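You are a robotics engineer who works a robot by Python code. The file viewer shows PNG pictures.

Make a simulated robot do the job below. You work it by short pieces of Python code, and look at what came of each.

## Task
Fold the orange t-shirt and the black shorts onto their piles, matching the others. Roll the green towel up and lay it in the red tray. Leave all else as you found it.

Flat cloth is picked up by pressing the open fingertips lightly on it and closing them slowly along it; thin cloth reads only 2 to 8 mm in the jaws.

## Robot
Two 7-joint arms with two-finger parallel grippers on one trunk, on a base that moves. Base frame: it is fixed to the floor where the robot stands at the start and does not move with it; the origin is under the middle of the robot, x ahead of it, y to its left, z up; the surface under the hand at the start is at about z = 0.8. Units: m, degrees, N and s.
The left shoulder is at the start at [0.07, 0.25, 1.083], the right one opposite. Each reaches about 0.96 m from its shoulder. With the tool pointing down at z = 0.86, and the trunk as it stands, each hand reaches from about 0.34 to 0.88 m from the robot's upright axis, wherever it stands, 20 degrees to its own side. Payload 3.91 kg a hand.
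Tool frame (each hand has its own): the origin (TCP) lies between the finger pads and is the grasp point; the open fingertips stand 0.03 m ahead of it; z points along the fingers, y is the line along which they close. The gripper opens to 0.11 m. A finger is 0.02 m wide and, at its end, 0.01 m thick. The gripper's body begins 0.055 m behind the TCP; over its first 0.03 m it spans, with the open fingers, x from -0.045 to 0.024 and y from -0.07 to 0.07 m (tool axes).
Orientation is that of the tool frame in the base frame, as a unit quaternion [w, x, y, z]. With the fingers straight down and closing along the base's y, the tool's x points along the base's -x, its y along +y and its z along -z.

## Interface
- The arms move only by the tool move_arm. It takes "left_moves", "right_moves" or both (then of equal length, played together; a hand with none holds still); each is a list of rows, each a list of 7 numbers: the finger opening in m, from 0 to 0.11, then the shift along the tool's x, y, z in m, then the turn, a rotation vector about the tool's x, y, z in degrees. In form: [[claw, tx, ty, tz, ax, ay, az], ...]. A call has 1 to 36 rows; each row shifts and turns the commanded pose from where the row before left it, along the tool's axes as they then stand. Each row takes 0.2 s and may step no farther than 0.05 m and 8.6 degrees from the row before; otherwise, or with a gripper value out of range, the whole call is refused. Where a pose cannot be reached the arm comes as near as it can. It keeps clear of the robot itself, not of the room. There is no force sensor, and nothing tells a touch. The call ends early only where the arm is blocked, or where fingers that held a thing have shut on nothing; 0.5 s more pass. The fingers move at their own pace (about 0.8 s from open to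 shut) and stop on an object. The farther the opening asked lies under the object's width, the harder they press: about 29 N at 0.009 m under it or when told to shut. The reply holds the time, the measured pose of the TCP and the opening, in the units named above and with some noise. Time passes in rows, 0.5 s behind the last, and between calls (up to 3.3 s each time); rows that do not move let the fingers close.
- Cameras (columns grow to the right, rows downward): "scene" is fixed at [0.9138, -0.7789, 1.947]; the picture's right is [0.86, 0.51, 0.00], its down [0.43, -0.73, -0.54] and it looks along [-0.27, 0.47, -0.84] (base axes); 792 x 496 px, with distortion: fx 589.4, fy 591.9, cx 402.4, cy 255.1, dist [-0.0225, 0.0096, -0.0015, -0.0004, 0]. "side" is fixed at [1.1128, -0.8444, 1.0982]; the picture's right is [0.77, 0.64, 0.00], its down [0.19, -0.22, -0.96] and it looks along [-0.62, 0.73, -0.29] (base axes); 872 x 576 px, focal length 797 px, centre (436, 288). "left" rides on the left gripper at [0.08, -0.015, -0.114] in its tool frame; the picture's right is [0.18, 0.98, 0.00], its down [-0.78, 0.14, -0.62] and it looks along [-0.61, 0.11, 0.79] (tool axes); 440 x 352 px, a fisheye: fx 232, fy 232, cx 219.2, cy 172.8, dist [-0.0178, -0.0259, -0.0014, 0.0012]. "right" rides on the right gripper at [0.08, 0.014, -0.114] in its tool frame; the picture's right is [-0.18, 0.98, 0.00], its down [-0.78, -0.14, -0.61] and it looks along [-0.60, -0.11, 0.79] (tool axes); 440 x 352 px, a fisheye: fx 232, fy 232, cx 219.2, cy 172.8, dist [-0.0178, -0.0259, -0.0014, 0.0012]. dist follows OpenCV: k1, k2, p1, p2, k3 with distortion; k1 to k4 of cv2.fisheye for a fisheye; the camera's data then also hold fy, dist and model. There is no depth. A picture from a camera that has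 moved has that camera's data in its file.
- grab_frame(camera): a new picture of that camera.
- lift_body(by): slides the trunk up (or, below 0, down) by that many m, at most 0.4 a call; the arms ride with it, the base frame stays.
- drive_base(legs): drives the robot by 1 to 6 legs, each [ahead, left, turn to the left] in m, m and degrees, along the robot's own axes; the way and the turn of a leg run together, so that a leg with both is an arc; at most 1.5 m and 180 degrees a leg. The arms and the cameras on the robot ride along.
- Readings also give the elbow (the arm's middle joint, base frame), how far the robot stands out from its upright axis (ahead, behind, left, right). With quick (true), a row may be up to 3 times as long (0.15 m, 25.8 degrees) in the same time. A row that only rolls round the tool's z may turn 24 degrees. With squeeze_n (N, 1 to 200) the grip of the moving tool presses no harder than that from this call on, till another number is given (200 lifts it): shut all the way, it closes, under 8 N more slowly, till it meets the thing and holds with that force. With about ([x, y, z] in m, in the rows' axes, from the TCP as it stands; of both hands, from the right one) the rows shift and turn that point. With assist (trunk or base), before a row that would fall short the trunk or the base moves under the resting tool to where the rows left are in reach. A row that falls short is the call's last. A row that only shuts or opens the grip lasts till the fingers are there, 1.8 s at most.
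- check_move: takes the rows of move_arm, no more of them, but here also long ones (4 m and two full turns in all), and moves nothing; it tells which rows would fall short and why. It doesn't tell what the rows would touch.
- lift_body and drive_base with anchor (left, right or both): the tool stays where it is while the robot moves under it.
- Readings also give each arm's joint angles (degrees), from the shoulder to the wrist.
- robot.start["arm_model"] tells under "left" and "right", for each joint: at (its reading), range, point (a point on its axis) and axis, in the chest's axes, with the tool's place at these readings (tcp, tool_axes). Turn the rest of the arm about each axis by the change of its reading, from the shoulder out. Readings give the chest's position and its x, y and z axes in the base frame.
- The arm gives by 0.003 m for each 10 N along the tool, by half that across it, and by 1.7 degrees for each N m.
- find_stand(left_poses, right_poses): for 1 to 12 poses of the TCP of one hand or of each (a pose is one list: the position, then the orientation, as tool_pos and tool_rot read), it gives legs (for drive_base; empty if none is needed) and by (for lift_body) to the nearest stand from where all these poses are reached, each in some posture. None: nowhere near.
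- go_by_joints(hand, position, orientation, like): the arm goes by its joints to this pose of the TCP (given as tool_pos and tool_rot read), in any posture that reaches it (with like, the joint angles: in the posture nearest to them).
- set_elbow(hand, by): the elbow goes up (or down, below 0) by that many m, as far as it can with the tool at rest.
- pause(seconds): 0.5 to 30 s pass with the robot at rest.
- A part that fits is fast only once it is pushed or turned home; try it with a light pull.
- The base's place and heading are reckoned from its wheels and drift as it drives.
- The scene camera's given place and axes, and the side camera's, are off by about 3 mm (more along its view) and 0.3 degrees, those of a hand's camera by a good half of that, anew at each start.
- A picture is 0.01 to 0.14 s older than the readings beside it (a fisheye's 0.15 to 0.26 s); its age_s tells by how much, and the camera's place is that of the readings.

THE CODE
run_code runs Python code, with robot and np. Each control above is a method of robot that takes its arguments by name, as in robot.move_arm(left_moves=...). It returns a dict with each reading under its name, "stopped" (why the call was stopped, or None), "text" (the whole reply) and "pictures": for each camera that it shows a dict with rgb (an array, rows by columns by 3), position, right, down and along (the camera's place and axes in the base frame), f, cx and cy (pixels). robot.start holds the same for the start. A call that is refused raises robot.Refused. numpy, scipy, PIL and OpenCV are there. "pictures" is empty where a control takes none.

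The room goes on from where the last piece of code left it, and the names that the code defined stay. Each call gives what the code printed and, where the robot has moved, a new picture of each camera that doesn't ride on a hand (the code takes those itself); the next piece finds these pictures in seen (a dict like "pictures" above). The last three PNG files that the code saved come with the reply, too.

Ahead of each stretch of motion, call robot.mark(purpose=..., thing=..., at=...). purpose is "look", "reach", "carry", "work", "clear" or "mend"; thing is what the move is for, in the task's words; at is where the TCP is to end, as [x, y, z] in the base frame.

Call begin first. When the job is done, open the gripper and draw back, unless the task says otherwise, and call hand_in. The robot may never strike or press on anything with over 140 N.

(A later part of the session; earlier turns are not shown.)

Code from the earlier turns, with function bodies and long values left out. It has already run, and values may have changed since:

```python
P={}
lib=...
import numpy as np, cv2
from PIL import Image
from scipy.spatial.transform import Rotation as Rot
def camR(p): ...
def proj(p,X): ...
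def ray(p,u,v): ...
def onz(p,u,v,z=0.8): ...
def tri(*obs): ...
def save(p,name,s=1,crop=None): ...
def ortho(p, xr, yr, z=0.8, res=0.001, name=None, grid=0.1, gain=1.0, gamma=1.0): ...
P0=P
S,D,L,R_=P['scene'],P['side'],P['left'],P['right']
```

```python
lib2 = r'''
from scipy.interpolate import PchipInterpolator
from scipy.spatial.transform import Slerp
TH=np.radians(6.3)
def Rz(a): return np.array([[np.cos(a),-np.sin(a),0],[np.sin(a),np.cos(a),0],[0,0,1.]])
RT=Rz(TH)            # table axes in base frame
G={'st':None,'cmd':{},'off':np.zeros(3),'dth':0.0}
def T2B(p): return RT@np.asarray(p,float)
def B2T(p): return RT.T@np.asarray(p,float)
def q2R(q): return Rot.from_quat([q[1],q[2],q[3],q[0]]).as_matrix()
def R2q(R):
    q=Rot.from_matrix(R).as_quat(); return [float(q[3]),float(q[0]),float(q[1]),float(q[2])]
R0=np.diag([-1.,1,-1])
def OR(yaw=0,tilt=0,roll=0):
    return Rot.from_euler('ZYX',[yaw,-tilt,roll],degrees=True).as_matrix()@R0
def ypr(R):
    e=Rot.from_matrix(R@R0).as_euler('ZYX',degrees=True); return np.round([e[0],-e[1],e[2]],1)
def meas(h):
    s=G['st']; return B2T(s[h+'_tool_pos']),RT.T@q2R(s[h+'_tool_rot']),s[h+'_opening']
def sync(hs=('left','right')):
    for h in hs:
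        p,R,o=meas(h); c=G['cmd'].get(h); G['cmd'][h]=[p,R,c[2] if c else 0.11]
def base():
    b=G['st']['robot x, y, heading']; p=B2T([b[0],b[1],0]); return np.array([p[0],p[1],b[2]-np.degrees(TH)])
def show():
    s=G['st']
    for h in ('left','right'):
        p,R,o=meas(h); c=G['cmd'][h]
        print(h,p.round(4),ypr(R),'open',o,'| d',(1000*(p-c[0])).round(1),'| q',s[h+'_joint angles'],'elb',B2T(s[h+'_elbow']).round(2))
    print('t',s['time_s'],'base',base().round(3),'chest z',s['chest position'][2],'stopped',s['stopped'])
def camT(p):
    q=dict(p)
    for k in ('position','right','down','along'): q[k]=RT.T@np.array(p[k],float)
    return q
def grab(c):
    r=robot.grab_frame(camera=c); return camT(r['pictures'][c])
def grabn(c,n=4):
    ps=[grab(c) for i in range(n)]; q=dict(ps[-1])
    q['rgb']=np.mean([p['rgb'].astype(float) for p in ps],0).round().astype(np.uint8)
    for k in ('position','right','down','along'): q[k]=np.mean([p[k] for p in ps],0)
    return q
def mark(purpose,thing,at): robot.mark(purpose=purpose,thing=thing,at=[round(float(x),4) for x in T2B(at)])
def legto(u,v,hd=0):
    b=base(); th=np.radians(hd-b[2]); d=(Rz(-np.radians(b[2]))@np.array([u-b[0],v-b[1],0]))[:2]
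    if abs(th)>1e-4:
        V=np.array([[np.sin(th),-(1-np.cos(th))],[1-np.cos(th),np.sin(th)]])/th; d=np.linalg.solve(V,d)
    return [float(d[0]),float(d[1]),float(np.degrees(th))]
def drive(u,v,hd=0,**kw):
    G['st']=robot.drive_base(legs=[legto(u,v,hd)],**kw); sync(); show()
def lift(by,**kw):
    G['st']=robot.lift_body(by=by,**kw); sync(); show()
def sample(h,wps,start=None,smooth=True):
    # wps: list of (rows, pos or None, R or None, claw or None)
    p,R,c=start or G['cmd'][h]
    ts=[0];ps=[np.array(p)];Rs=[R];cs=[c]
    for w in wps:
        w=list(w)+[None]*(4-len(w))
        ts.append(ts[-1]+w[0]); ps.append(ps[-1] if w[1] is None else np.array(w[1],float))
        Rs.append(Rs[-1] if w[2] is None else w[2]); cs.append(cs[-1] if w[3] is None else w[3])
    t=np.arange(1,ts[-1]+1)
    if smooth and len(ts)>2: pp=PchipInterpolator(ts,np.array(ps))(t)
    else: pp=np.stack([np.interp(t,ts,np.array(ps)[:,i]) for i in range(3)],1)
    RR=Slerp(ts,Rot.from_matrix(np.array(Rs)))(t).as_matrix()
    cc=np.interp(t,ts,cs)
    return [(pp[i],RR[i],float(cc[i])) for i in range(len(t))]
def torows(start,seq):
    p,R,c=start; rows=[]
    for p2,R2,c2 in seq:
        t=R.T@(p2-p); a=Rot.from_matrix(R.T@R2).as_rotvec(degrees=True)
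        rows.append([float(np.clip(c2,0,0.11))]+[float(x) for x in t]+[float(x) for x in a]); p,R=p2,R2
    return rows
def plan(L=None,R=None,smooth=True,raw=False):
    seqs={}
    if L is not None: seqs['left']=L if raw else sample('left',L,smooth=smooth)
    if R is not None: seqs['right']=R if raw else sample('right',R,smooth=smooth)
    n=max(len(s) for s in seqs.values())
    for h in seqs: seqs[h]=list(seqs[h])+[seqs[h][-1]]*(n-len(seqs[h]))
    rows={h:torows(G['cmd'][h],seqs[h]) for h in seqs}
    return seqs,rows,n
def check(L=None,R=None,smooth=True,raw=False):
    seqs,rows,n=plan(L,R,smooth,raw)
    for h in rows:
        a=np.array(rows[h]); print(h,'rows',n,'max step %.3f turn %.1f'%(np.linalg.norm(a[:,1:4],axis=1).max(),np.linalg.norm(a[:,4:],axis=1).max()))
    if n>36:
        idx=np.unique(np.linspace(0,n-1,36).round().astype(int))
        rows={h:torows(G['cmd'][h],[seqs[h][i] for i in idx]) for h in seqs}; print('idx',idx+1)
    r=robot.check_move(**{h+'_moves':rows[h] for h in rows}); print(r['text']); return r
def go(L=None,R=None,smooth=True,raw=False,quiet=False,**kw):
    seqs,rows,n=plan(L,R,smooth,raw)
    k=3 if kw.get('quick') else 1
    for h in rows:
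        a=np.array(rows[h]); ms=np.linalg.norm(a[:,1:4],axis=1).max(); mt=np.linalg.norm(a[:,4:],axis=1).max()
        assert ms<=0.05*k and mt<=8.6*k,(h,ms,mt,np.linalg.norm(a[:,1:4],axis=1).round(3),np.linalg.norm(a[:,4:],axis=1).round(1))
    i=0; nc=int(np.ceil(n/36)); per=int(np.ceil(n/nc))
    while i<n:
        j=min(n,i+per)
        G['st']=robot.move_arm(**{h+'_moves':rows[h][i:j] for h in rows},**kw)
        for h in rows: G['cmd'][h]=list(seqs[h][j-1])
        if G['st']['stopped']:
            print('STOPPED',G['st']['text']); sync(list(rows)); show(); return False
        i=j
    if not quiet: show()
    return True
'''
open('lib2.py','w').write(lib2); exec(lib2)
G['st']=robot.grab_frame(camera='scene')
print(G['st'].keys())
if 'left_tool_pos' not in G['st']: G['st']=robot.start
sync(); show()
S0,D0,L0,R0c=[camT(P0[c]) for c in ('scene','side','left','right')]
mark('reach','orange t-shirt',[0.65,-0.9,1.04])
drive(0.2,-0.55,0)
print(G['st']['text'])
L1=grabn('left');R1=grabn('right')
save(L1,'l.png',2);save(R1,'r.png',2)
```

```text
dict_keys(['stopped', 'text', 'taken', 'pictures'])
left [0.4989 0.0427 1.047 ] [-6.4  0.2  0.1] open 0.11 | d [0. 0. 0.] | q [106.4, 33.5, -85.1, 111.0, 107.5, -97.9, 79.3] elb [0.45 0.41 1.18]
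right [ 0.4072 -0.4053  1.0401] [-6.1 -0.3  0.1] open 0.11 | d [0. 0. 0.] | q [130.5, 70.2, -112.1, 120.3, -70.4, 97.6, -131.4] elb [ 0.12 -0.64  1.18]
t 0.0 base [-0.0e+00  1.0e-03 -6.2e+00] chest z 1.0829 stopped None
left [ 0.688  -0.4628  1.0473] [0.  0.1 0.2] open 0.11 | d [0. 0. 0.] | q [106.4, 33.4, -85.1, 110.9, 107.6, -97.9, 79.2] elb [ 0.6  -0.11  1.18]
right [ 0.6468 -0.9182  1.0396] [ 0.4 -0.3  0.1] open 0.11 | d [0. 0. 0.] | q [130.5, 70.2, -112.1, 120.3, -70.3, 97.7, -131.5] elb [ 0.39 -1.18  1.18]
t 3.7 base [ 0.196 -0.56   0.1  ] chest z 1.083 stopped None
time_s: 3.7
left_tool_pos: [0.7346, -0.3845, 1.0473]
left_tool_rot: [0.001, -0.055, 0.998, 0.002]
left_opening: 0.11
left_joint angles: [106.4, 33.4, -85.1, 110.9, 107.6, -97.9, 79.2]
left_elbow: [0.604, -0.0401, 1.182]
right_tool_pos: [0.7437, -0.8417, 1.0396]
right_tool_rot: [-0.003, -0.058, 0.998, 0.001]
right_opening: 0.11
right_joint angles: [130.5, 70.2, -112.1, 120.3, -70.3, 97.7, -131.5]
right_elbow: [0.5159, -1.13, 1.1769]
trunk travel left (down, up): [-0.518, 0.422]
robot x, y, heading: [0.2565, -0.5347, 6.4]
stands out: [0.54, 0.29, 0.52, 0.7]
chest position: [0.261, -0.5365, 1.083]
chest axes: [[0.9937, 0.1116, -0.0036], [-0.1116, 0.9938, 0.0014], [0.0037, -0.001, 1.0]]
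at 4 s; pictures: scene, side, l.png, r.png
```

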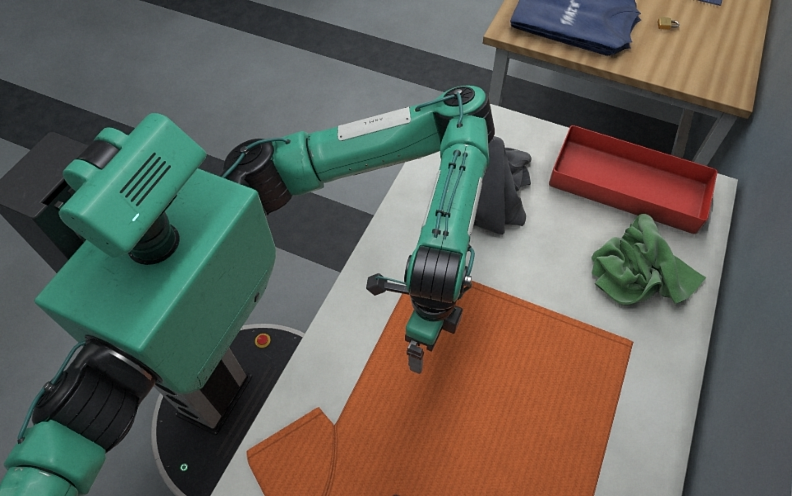

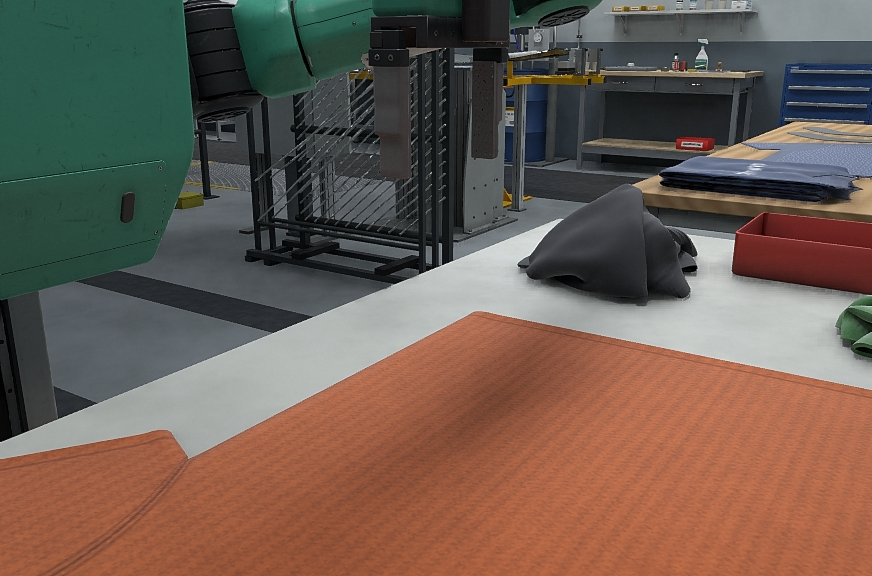

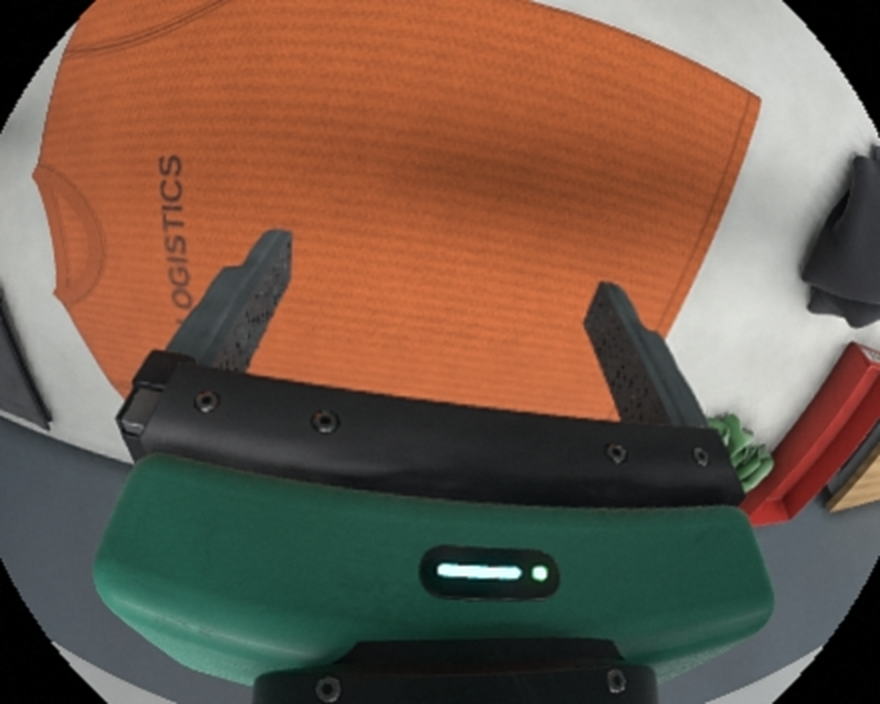

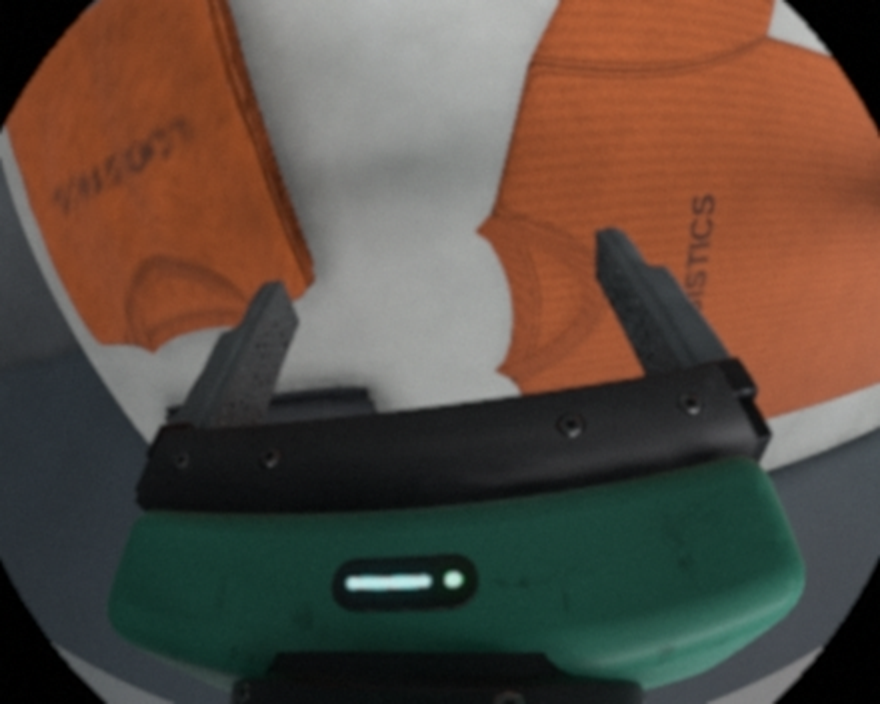

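```python
ortho(L1,(0.35,1.25),(-1.4,0.1),res=0.001,name='a.png')
ortho(R1,(0.35,1.25),(-1.45,-0.3),res=0.001,name='b.png')
ortho(S0,(0.35,1.25),(-1.0,0.5),res=0.001,name='c.png')
```

```text
at 4 s; pictures: a.png, b.png, c.png
```

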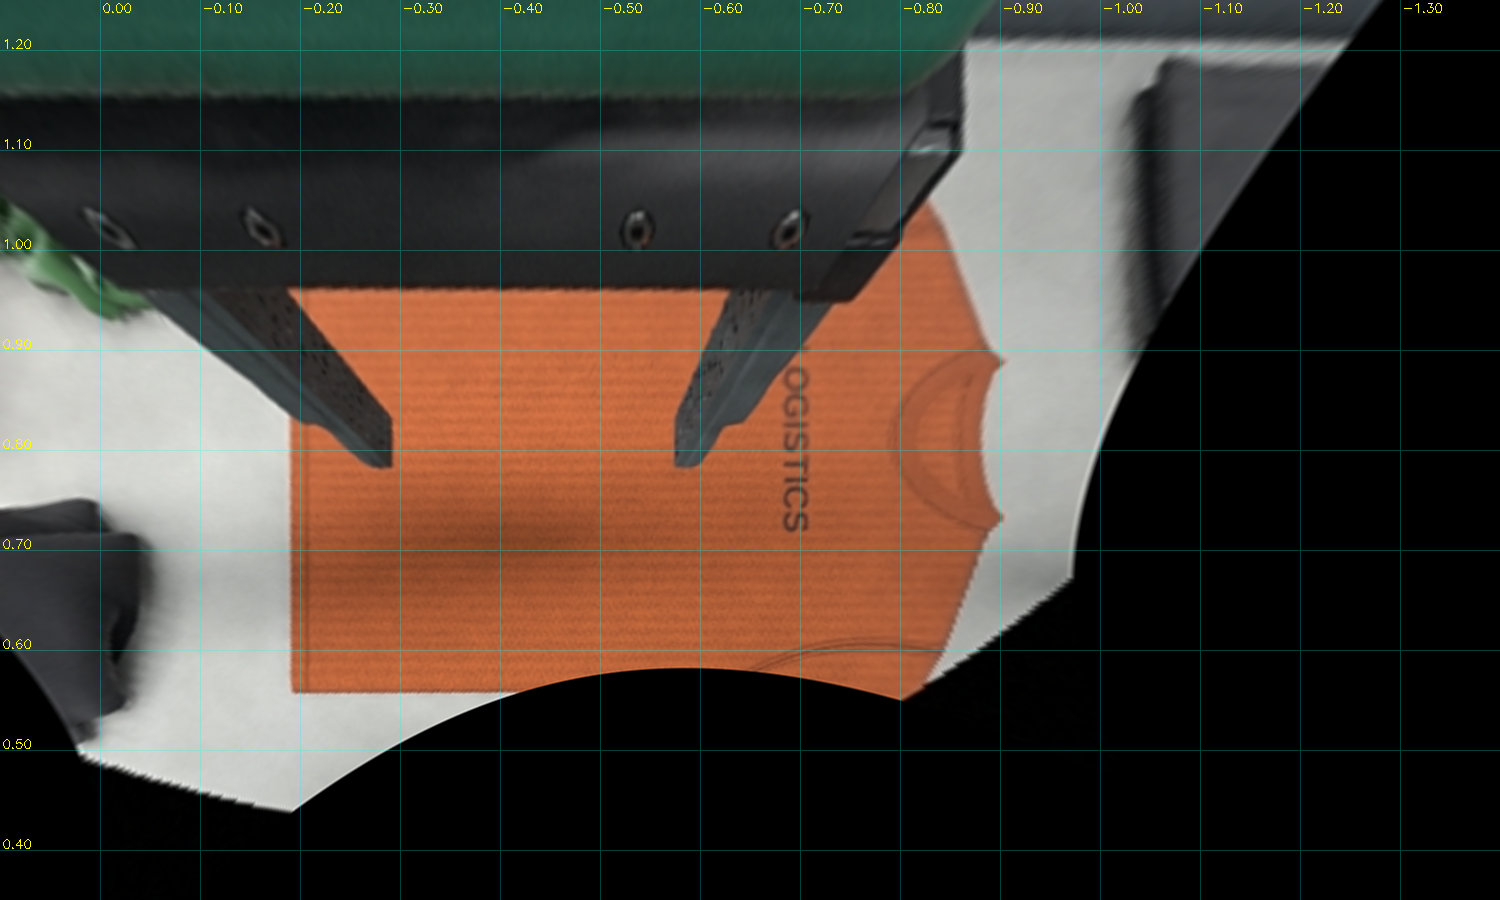

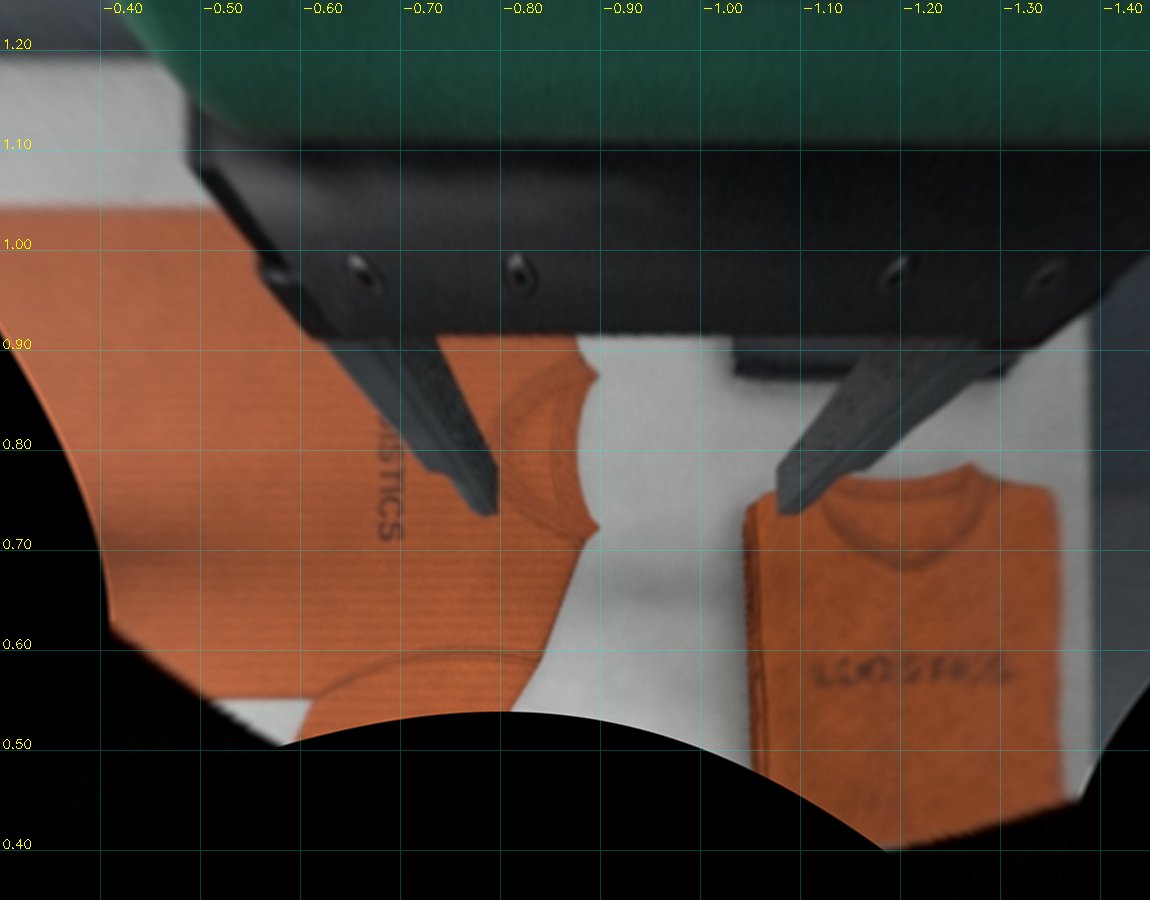

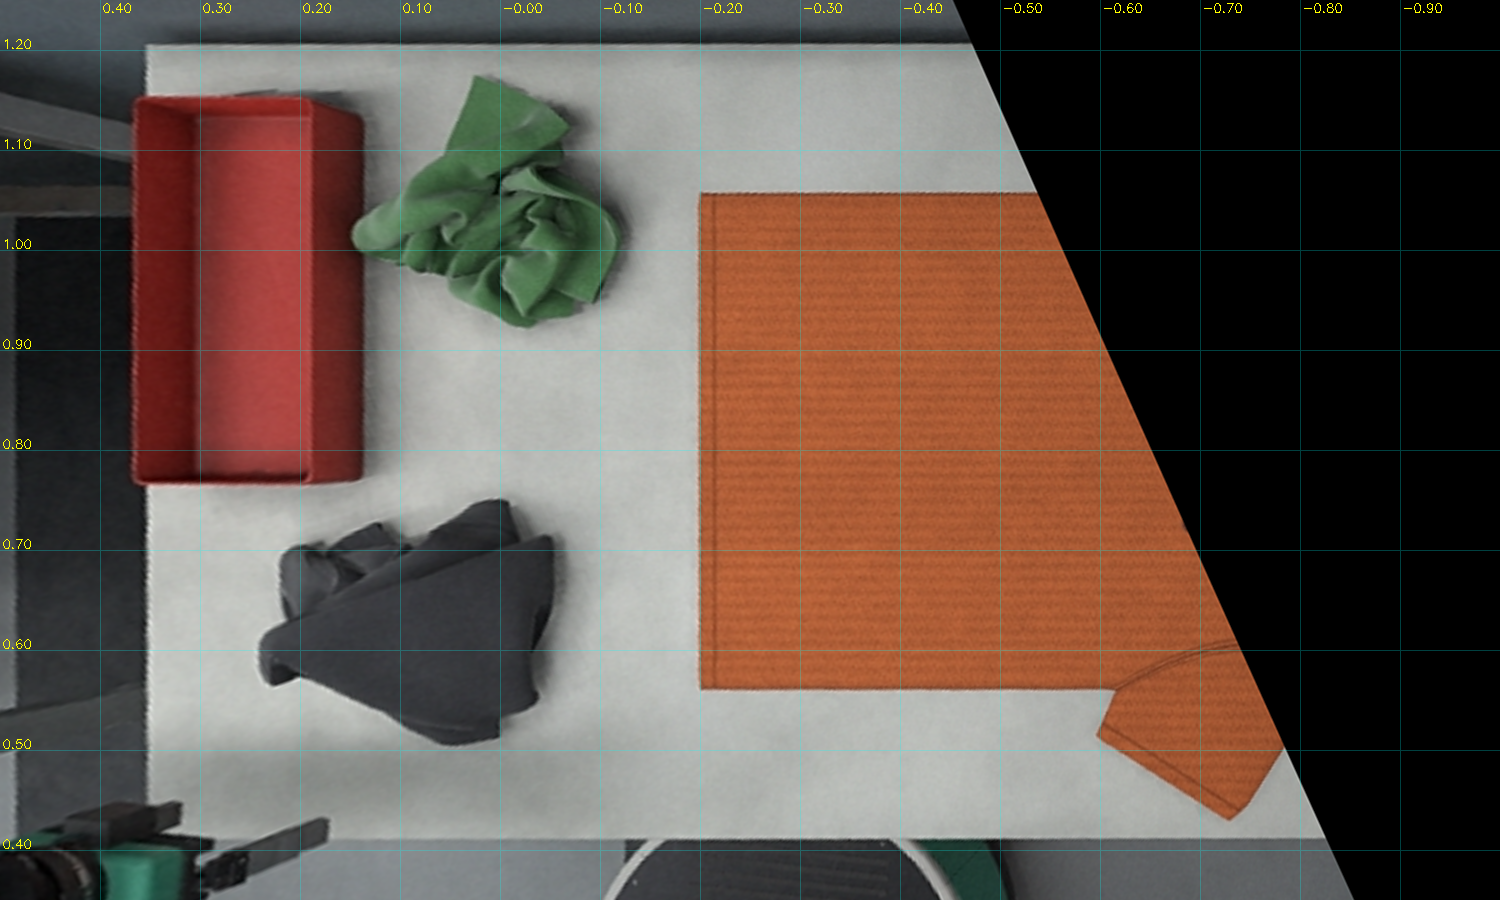

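```python
lib3 = r'''
from scipy.optimize import least_squares
AM=robot.start['arm_model']
def fk(h,q):
    m=AM[h]; R=np.eye(3); t=np.zeros(3); pts=[]
    for i in range(7):
        a=np.array(m['axis'][i]); a=a/np.linalg.norm(a); p=np.array(m['point'][i])
        pts.append(R@p+t)
        Ri=Rot.from_rotvec(a*np.radians(q[i]-m['at'][i])).as_matrix()
        t=t+R@(p-Ri@p); R=R@Ri
    return R@np.array(m['tcp'])+t, R@np.array(m['tool_axes']).T, pts
def ik(h,p,R,q0,b=None,cz=None,w=0.0005):
    b=base() if b is None else b; cz=G['st']['chest position'][2] if cz is None else cz
    Rb=Rz(np.radians(b[2])); pc=Rb.T@(np.array(p)-np.array([b[0],b[1],cz]))-np.array([0.004,0,0]); Rc=Rb.T@R
    rg=np.array(AM[h]['range']); q0=np.clip(q0,rg[:,0]+2.1,rg[:,1]-2.1)
    def f(q):
        pp,RR,_=fk(h,q)
        return np.r_[(pp-pc)*10,Rot.from_matrix(RR@Rc.T).as_rotvec()*2,w*(q-q0)]
    s=least_squares(f,q0,bounds=(rg[:,0]+2,rg[:,1]-2))
    r=f(s.x); el=Rb@fk(h,s.x)[2][3]+np.array([b[0],b[1],cz])
    return s.x,np.linalg.norm(r[:3])/10,np.degrees(np.linalg.norm(r[3:6])/2),el
def simik(h,wps,b=None,cz=None,every=3,start=None,q=None):
    q=np.array(G['st'][h+'_joint angles']) if q is None else q
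    seq=sample(h,wps,start=start)
    for i,(p,R,c) in enumerate(seq):
        q,e,a,el=ik(h,p,R,q,b,cz)
        if i%every==every-1 or i==len(seq)-1: print(h,i+1,p.round(2),'q',q.round(0),'err %.3f %.1f'%(e,a),'elb',el.round(2))
    return q
'''
open('lib3.py','w').write(lib3); exec(lib3)
def O(yaw=0,lean=0,dirn=0):
    # tool down with given yaw, then fingers leaned by `lean` toward heading `dirn`
    ax=Rz(np.radians(dirn))@np.array([0,-1.,0])
    return Rot.from_rotvec(ax*np.radians(lean)).as_matrix()@OR(yaw)
for h,v in (('left',-0.215),('right',-0.845)):
    w=[(12,[0.945,v,0.86],O(-90),0.05),(2,[0.945,v,0.83]),(16,[1.04,v,1.34],O(-90,55)),(20,[0.57,v,0.84],O(-90,35))]
    simik(h,w,cz=1.23,every=4)
```

```text
left 4 [ 0.83 -0.33  0.98] q [ 89.  41. -97.  92.  89. -82.  21.] err 0.000 0.0 elb [ 0.57 -0.06  1.22]
left 8 [ 0.91 -0.25  0.92] q [ 84.  38. -98.  68.  90. -77. -29.] err 0.000 0.0 elb [ 0.59 -0.08  1.19]
left 12 [ 0.94 -0.22  0.86] q [ 78.  32. -98.  52.  90. -73. -70.] err 0.000 0.0 elb [ 0.6  -0.11  1.16]
left 16 [ 0.95 -0.22  0.85] q [ 77.  35. -98.  58.  86. -66. -65.] err 0.000 0.0 elb [ 0.59 -0.09  1.16]
left 20 [ 0.98 -0.22  0.99] q [ 88.  42. -96.  71.  80. -65. -58.] err 0.000 0.0 elb [ 0.57 -0.06  1.22]
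left 24 [ 1.01 -0.22  1.18] q [100.  42. -91.  71.  78. -68. -59.] err 0.000 0.0 elb [ 0.57 -0.06  1.28]
left 28 [ 1.04 -0.22  1.32] q [108.  39. -88.  65.  75. -65. -61.] err 0.000 0.0 elb [ 0.57 -0.07  1.33]
left 32 [ 1.03 -0.22  1.34] q [108.  41. -88.  68.  72. -62. -59.] err 0.000 0.0 elb [ 0.56 -0.06  1.33]
left 36 [ 0.99 -0.22  1.3 ] q [108.  46. -89.  79.  72. -66. -54.] err 0.000 0.0 elb [ 0.54 -0.03  1.32]
left 40 [ 0.9  -0.22  1.23] q [105.  57. -91.  99.  69. -68. -44.] err 0.000 0.0 elb [0.49 0.02 1.29]
left 44 [ 0.79 -0.22  1.11] q [ 98.  70. -95. 122.  60. -67. -32.] err 0.000 0.0 elb [0.41 0.06 1.25]
left 48 [ 0.65 -0.22  0.95] q [  80.   81. -108.  138.   30.  -59.  -14.] err 0.000 0.0 elb [0.34 0.08 1.21]
left 50 [ 0.57 -0.22  0.84] q [  65.   80. -117.  137.    4.  -56.    2.] err 0.000 0.0 elb [0.34 0.08 1.18]
right 4 [ 0.81 -0.88  0.98] q [ 104.   50. -119.   95.  -82.   71. -108.] err 0.000 0.0 elb [ 0.53 -1.1   1.29]
right 8 [ 0.91 -0.85  0.92] q [  94.   34. -118.   70.  -77.   67.  -88.] err 0.000 0.0 elb [ 0.6  -1.02  1.25]
right 12 [ 0.94 -0.84  0.86] q [  87.   26. -119.   55.  -73.   64.  -65.] err 0.000 0.0 elb [ 0.63 -0.97  1.2 ]
right 16 [ 0.95 -0.84  0.85] q [  88.   29. -121.   60.  -78.   56.  -60.] err 0.000 0.0 elb [ 0.62 -0.98  1.21]
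right 20 [ 0.98 -0.84  0.99] q [ 101.   34. -121.   72.  -86.   53.  -51.] err 0.000 0.0 elb [ 0.6  -1.02  1.29]
right 24 [ 1.01 -0.84  1.18] q [ 114.   35. -117.   72.  -88.   56.  -51.] err 0.000 0.0 elb [ 0.57 -1.02  1.36]
right 28 [ 1.04 -0.84  1.32] q [ 121.   33. -114.   67.  -91.   54.  -53.] err 0.000 0.0 elb [ 0.56 -1.01  1.4 ]
right 32 [ 1.03 -0.84  1.34] q [ 123.   34. -114.   70.  -95.   51.  -49.] err 0.000 0.0 elb [ 0.55 -1.02  1.41]
right 36 [ 0.99 -0.84  1.3 ] q [ 125.   39. -116.   81.  -97.   54.  -43.] err 0.000 0.0 elb [ 0.53 -1.05  1.41]
right 40 [ 0.9  -0.84  1.23] q [ 127.   48. -120.  101. -104.   56.  -31.] err 0.000 0.0 elb [ 0.49 -1.09  1.39]
right 44 [ 0.79 -0.84  1.11] q [ 123.   59. -125.  124. -120.   59.  -15.] err 0.000 0.0 elb [ 0.45 -1.14  1.34]
right 48 [ 0.65 -0.84  0.95] q [ 103.   66. -135.  140. -154.   63.    6.] err 0.000 0.0 elb [ 0.44 -1.17  1.26]
right 50 [ 0.57 -0.84  0.84] q [ -22.   43.  -11.  139. -162.   73.  -52.] err 0.007 4.9 elb [ 0.17 -1.08  0.95]
at 4 s; pictures: none, as the robot has not moved
```

```python
Lw=[(10,[0.946,-0.216,0.90],O(-80),0.05),(3,[0.946,-0.216,0.86],O(-90),0.046)]
Rw=[(10,[0.940,-0.842,0.90],O(-80),0.05),(3,[0.940,-0.842,0.86],O(-90),0.046)]
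r=check(Lw,Rw)
```

```text
left rows 13 max step 0.063 turn 8.0
right rows 13 max step 0.054 turn 8.0
every row is in reach
at 4 s; pictures: scene, side
```

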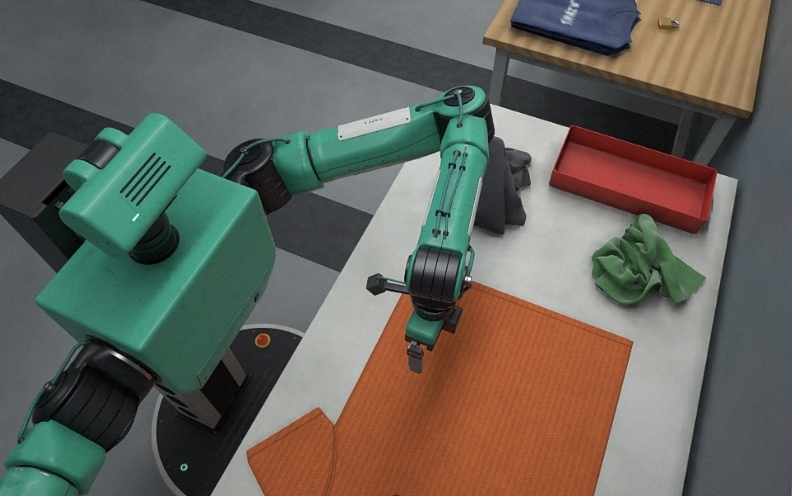

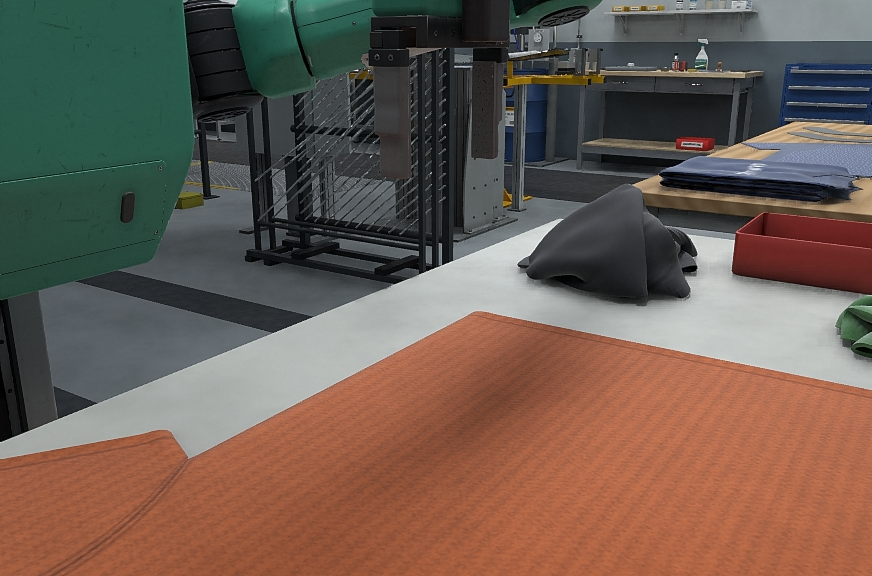

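```python
lib4 = r'''
def O(yaw=0,lean=0,dirn=0):
    ax=Rz(np.radians(dirn))@np.array([0,-1.,0])
    return Rot.from_rotvec(ax*np.radians(lean)).as_matrix()@OR(yaw)
def auto(L=None,R=None,v=0.045,w=8.0,ramp=2.0,smooth=True,starts=None):
    # waypoints (pos,R,claw); both hands have the same number. returns raw sequences
    W={h:x for h,x in (('left',L),('right',R)) if x is not None}; K={}
    for h,x in W.items():
        p,Rm,c=(starts or G['cmd'])[h]; ps=[np.array(p)];Rs=[Rm];cs=[c]
        for wp in x:
            wp=list(wp)+[None]*(3-len(wp))
            ps.append(ps[-1] if wp[0] is None else np.array(wp[0],float)); Rs.append(Rs[-1] if wp[1] is None else wp[1]); cs.append(cs[-1] if wp[2] is None else wp[2])
        K[h]=(np.array(ps),Rot.from_matrix(np.array(Rs)),np.array(cs))
    d=np.max([np.maximum(np.linalg.norm(np.diff(k[0],axis=0),axis=1)/v,(k[1][:-1].inv()*k[1][1:]).magnitude()*180/np.pi/w) for k in K.values()],0)
    ts=np.r_[0,np.cumsum(np.maximum(d,0.3))]
    def ev(h,t):
        ps,Rs,cs=K[h]; t=np.clip(t,0,ts[-1])
        pp=PchipInterpolator(ts,ps)(t) if smooth and len(ts)>2 else np.stack([np.interp(t,ts,ps[:,i]) for i in range(3)],1)
        return pp,Slerp(ts,Rs)(t),np.interp(t,ts,cs)
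    tf=np.linspace(0,ts[-1],800); cost=[]
    for h in K:
        pp,RR,cc=ev(h,tf); cost.append(np.maximum(np.linalg.norm(np.diff(pp,axis=0),axis=1)/v,(RR[:-1].inv()*RR[1:]).magnitude()*180/np.pi/w))
    s=np.r_[0,np.cumsum(np.max(cost,0)+1e-7)]
    n=max(1,int(np.ceil(s[-1])))
    while True:
        i=np.arange(n)+0.5; sp=np.minimum(1,np.minimum(i,n-i)/max(ramp,1e-3)+0.15)
        if sp.sum()>=s[-1]: break
        n+=1
    t=np.interp(np.cumsum(sp)/sp.sum()*s[-1],s,tf); out={}
    for h in K:
        pp,RR,cc=ev(h,t); RR=RR.as_matrix(); out[h]=[(pp[i],RR[i],float(cc[i])) for i in range(n)]
    return out.get('left'),out.get('right')
def mv(L=None,R=None,v=0.045,w=8.0,ramp=2.0,smooth=True,**kw):
    a,b=auto(L,R,v,w,ramp,smooth); return go(a,b,raw=True,**kw)
def ck(L=None,R=None,v=0.045,w=8.0,ramp=2.0,smooth=True):
    a,b=auto(L,R,v,w,ramp,smooth); return check(a,b,raw=True)
def simseq(h,seq,b=None,cz=None,every=4,q=None):
    q=np.array(G['st'][h+'_joint angles']) if q is None else q
    for i,(p,R,c) in enumerate(seq):
        q,e,a,el=ik(h,p,R,q,b,cz)
        if i%every==every-1 or i==len(seq)-1 or e>0.002: print(h,i+1,p.round(2),'q',q.round(0),'err %.3f %.1f'%(e,a),'elb',el.round(2))
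    return q
def pair(a,b,name,s=1.6):
    im=np.hstack([a['rgb'],b['rgb']]); save(im,name,s)
def hands(name='h.png',n=2,s=1.6):
    global Lc,Rc
    Lc=grabn('left',n); Rc=grabn('right',n); pair(Lc,Rc,name,s)
'''
open('lib4.py','w').write(lib4); exec(lib4)
mark('reach','orange t-shirt',[0.946,-0.216,0.83])
mv([([0.94,-0.222,0.90],O(-85),0.05),([0.946,-0.216,0.86],O(-90),0.046)],
   [([0.934,-0.844,0.90],O(-85),0.05),([0.940,-0.842,0.86],O(-90),0.046)])
hands()
a=ortho(Lc,(0.8,1.15),(-0.4,-0.1),res=0.0005,grid=0.05); b=ortho(Rc,(0.8,1.15),(-1.05,-0.72),res=0.0005,grid=0.05)
save(np.hstack([a,b]),'a.png')
```

```text
left [ 0.9444 -0.2147  0.8614] [-90.   -0.2   0. ] open 0.0449 | d [-1.6  1.3  1.4] | q [87.8, 37.7, -90.1, 62.2, 88.9, -87.7, -65.5] elb [ 0.59 -0.08  1.07]
right [ 0.9387 -0.8415  0.8618] [-89.8  -0.1  -0.1] open 0.0478 | d [-1.3  0.5  1.8] | q [103.4, 30.7, -121.0, 65.8, -68.9, 73.3, -61.2] elb [ 0.61 -1.    1.15]
t 7.9 base [ 0.196 -0.56   0.1  ] chest z 1.0817 stopped None
at 8 s; pictures: scene, side, h.png, a.png
```

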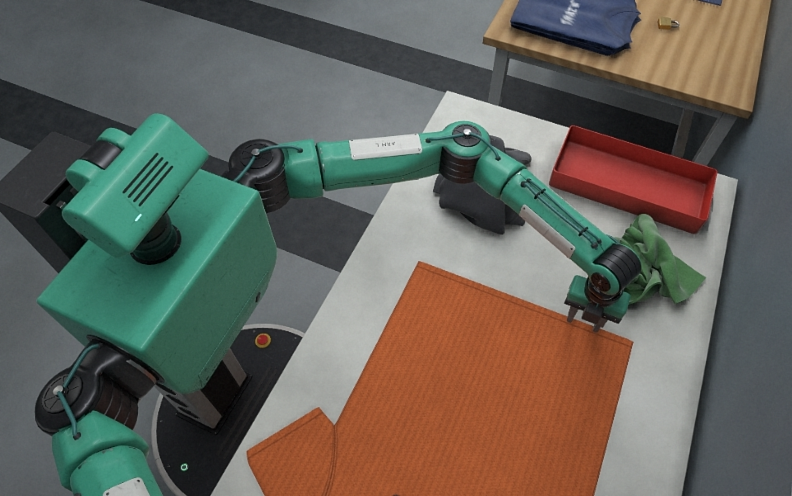

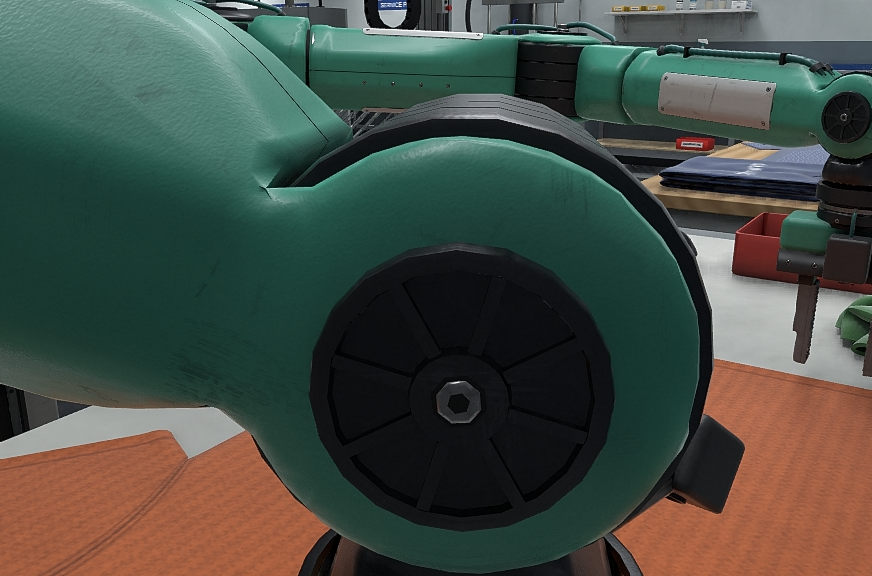

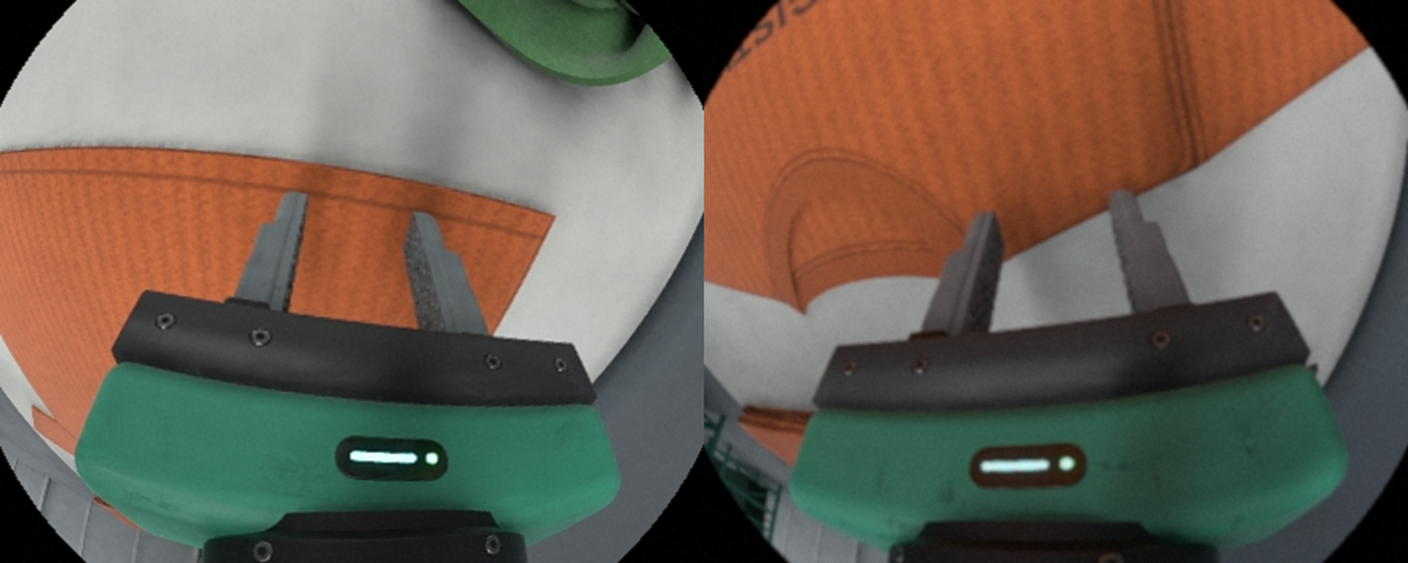

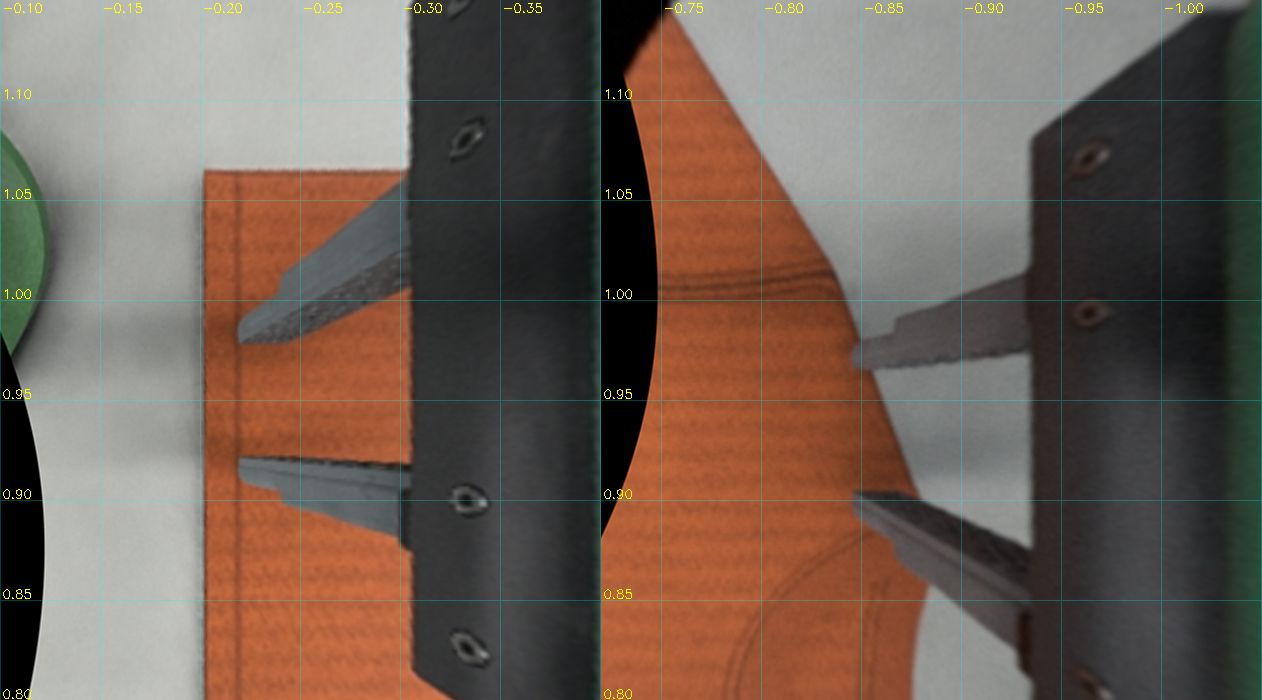

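```python
go([(3,[0.951,-0.219,0.836]),(2,[0.951,-0.219,0.828])],[(3,[0.938,-0.838,0.836]),(2,[0.938,-0.838,0.828])])
hands()
```

```text
left [ 0.9497 -0.2178  0.8372] [-89.8  -0.2   0.2] open 0.0449 | d [-1.3  1.2  9.2] | q [85.5, 36.2, -89.9, 59.7, 88.0, -85.7, -66.4] elb [ 0.6  -0.09  1.06]
right [ 0.9366 -0.8367  0.8299] [-89.8  -0.2  -0.2] open 0.0457 | d [-1.4  1.3  1.9] | q [100.5, 30.0, -121.1, 65.3, -69.9, 70.9, -60.7] elb [ 0.62 -1.    1.14]
t 10.2 base [ 0.196 -0.56   0.1  ] chest z 1.0819 stopped None
at 10 s; pictures: scene, side, h.png
```

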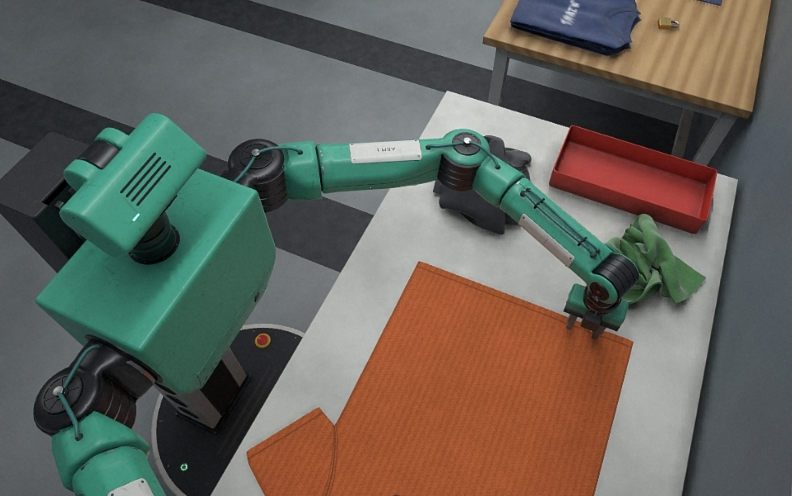

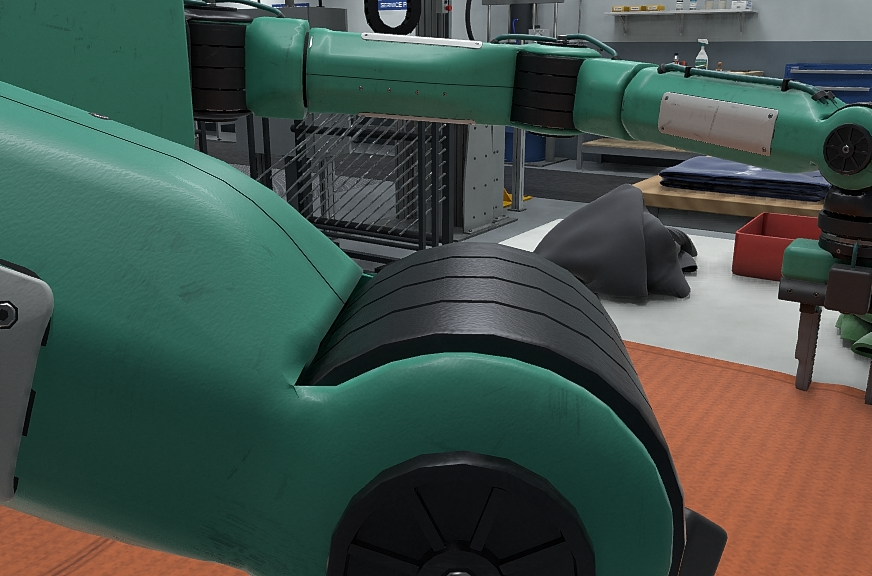

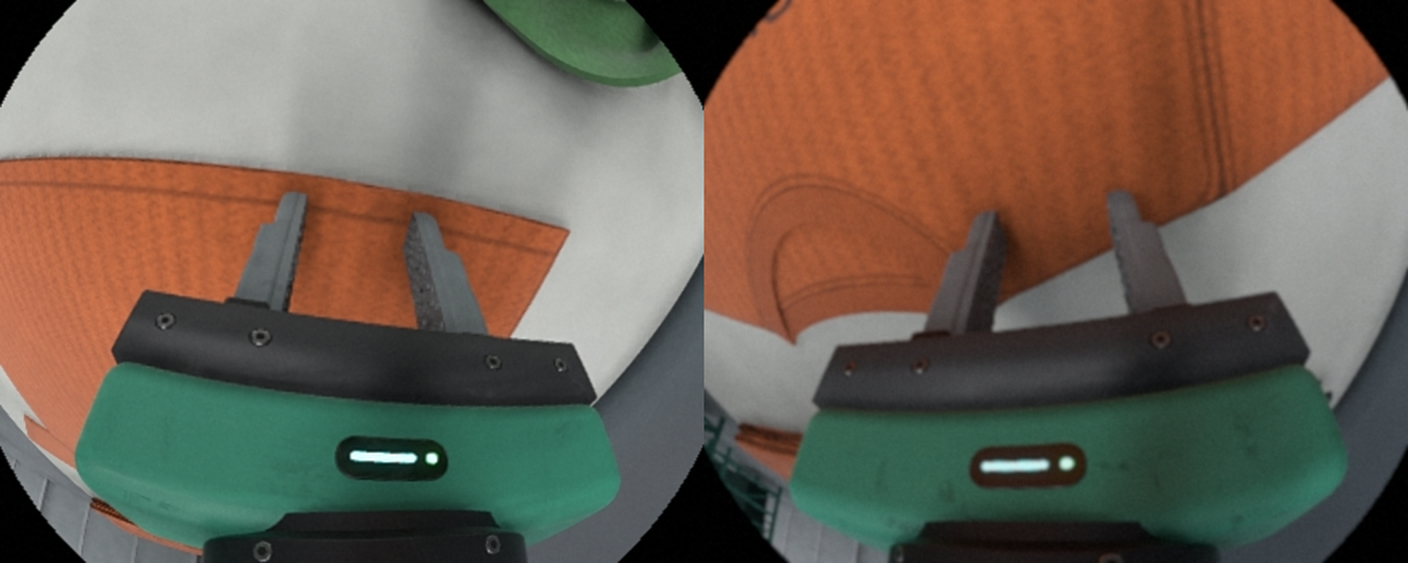

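```python
go([(2,[0.951,-0.219,0.832])],[(2,[0.938,-0.838,0.822])])
```

```text
left [ 0.9497 -0.2178  0.8374] [-89.8  -0.2   0.2] open 0.0449 | d [-1.3  1.2  5.4] | q [85.5, 36.1, -89.8, 59.5, 87.9, -85.8, -66.4] elb [ 0.6  -0.09  1.06]
right [ 0.9367 -0.8368  0.8289] [-89.7  -0.2  -0.3] open 0.0459 | d [-1.3  1.2  6.9] | q [100.2, 29.9, -121.0, 64.9, -69.8, 71.1, -61.0] elb [ 0.62 -0.99  1.14]
t 11.0 base [ 0.196 -0.56   0.1  ] chest z 1.0818 stopped None
at 11 s; pictures: scene, side
```

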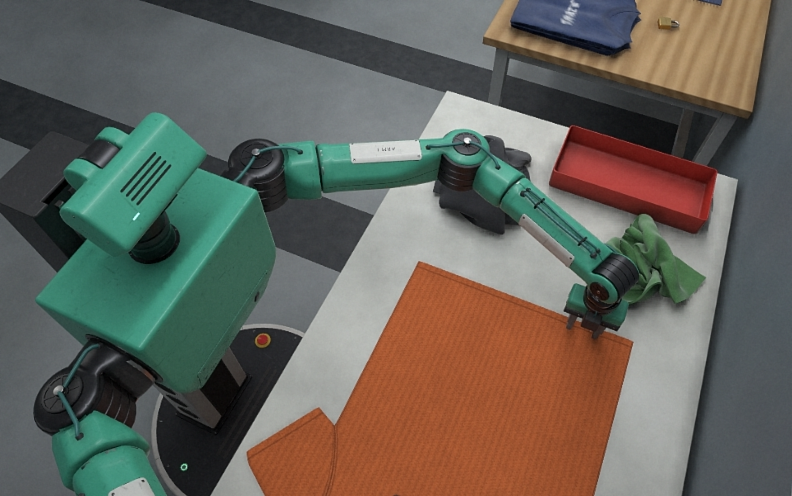

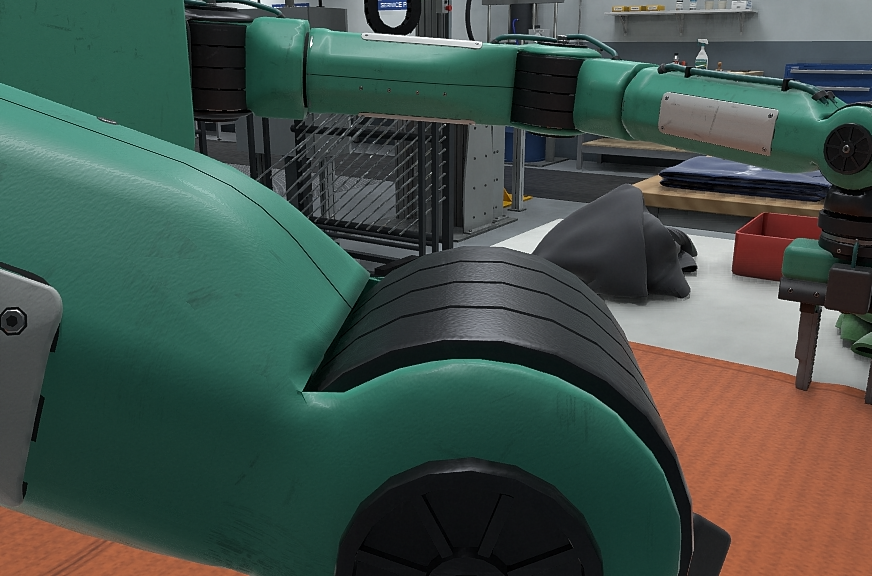

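```python
ZT={'left':0.8374,'right':0.829}
mark('work','orange t-shirt',[0.951,-0.219,0.86])
go([(5,[0.951,-0.219,0.833],None,0.014),(1,None,None,0.0),(1,None,None,0.0)],[(5,[0.938,-0.838,0.824],None,0.014),(1,None,None,0.0),(1,None,None,0.0)])
hands('h0.png')
go([(3,[0.951,-0.219,0.868])],[(3,[0.938,-0.838,0.860])])
hands()
```

```text
left [ 0.9496 -0.2178  0.8375] [-89.7   0.    0.3] open 0.006 | d [-1.4  1.2  4.5] | q [85.5, 36.3, -89.7, 60.0, 87.8, -85.7, -66.1] elb [ 0.6  -0.09  1.06]
right [ 0.9371 -0.836   0.8293] [-90.   -0.1  -0.2] open 0.0053 | d [-0.9  2.   5.3] | q [100.3, 29.9, -121.0, 65.2, -70.0, 71.0, -60.5] elb [ 0.62 -0.99  1.14]
t 18.4 base [ 0.196 -0.56   0.1  ] chest z 1.0819 stopped None
left [ 0.9493 -0.2179  0.8695] [-89.7   0.1   0.1] open 0.0058 | d [-1.7  1.1  1.5] | q [87.7, 36.8, -88.7, 60.9, 88.3, -88.7, -65.8] elb [ 0.6  -0.09  1.07]
right [ 0.9366 -0.8372  0.8607] [-90.   -0.   -0.3] open 0.0049 | d [-1.4  0.8  0.7] | q [103.7, 30.4, -121.7, 66.5, -68.6, 72.9, -60.4] elb [ 0.61 -1.    1.16]
t 20.1 base [ 0.196 -0.56   0.1  ] chest z 1.0829 stopped None
at 20 s; pictures: scene, side, h0.png, h.png
```

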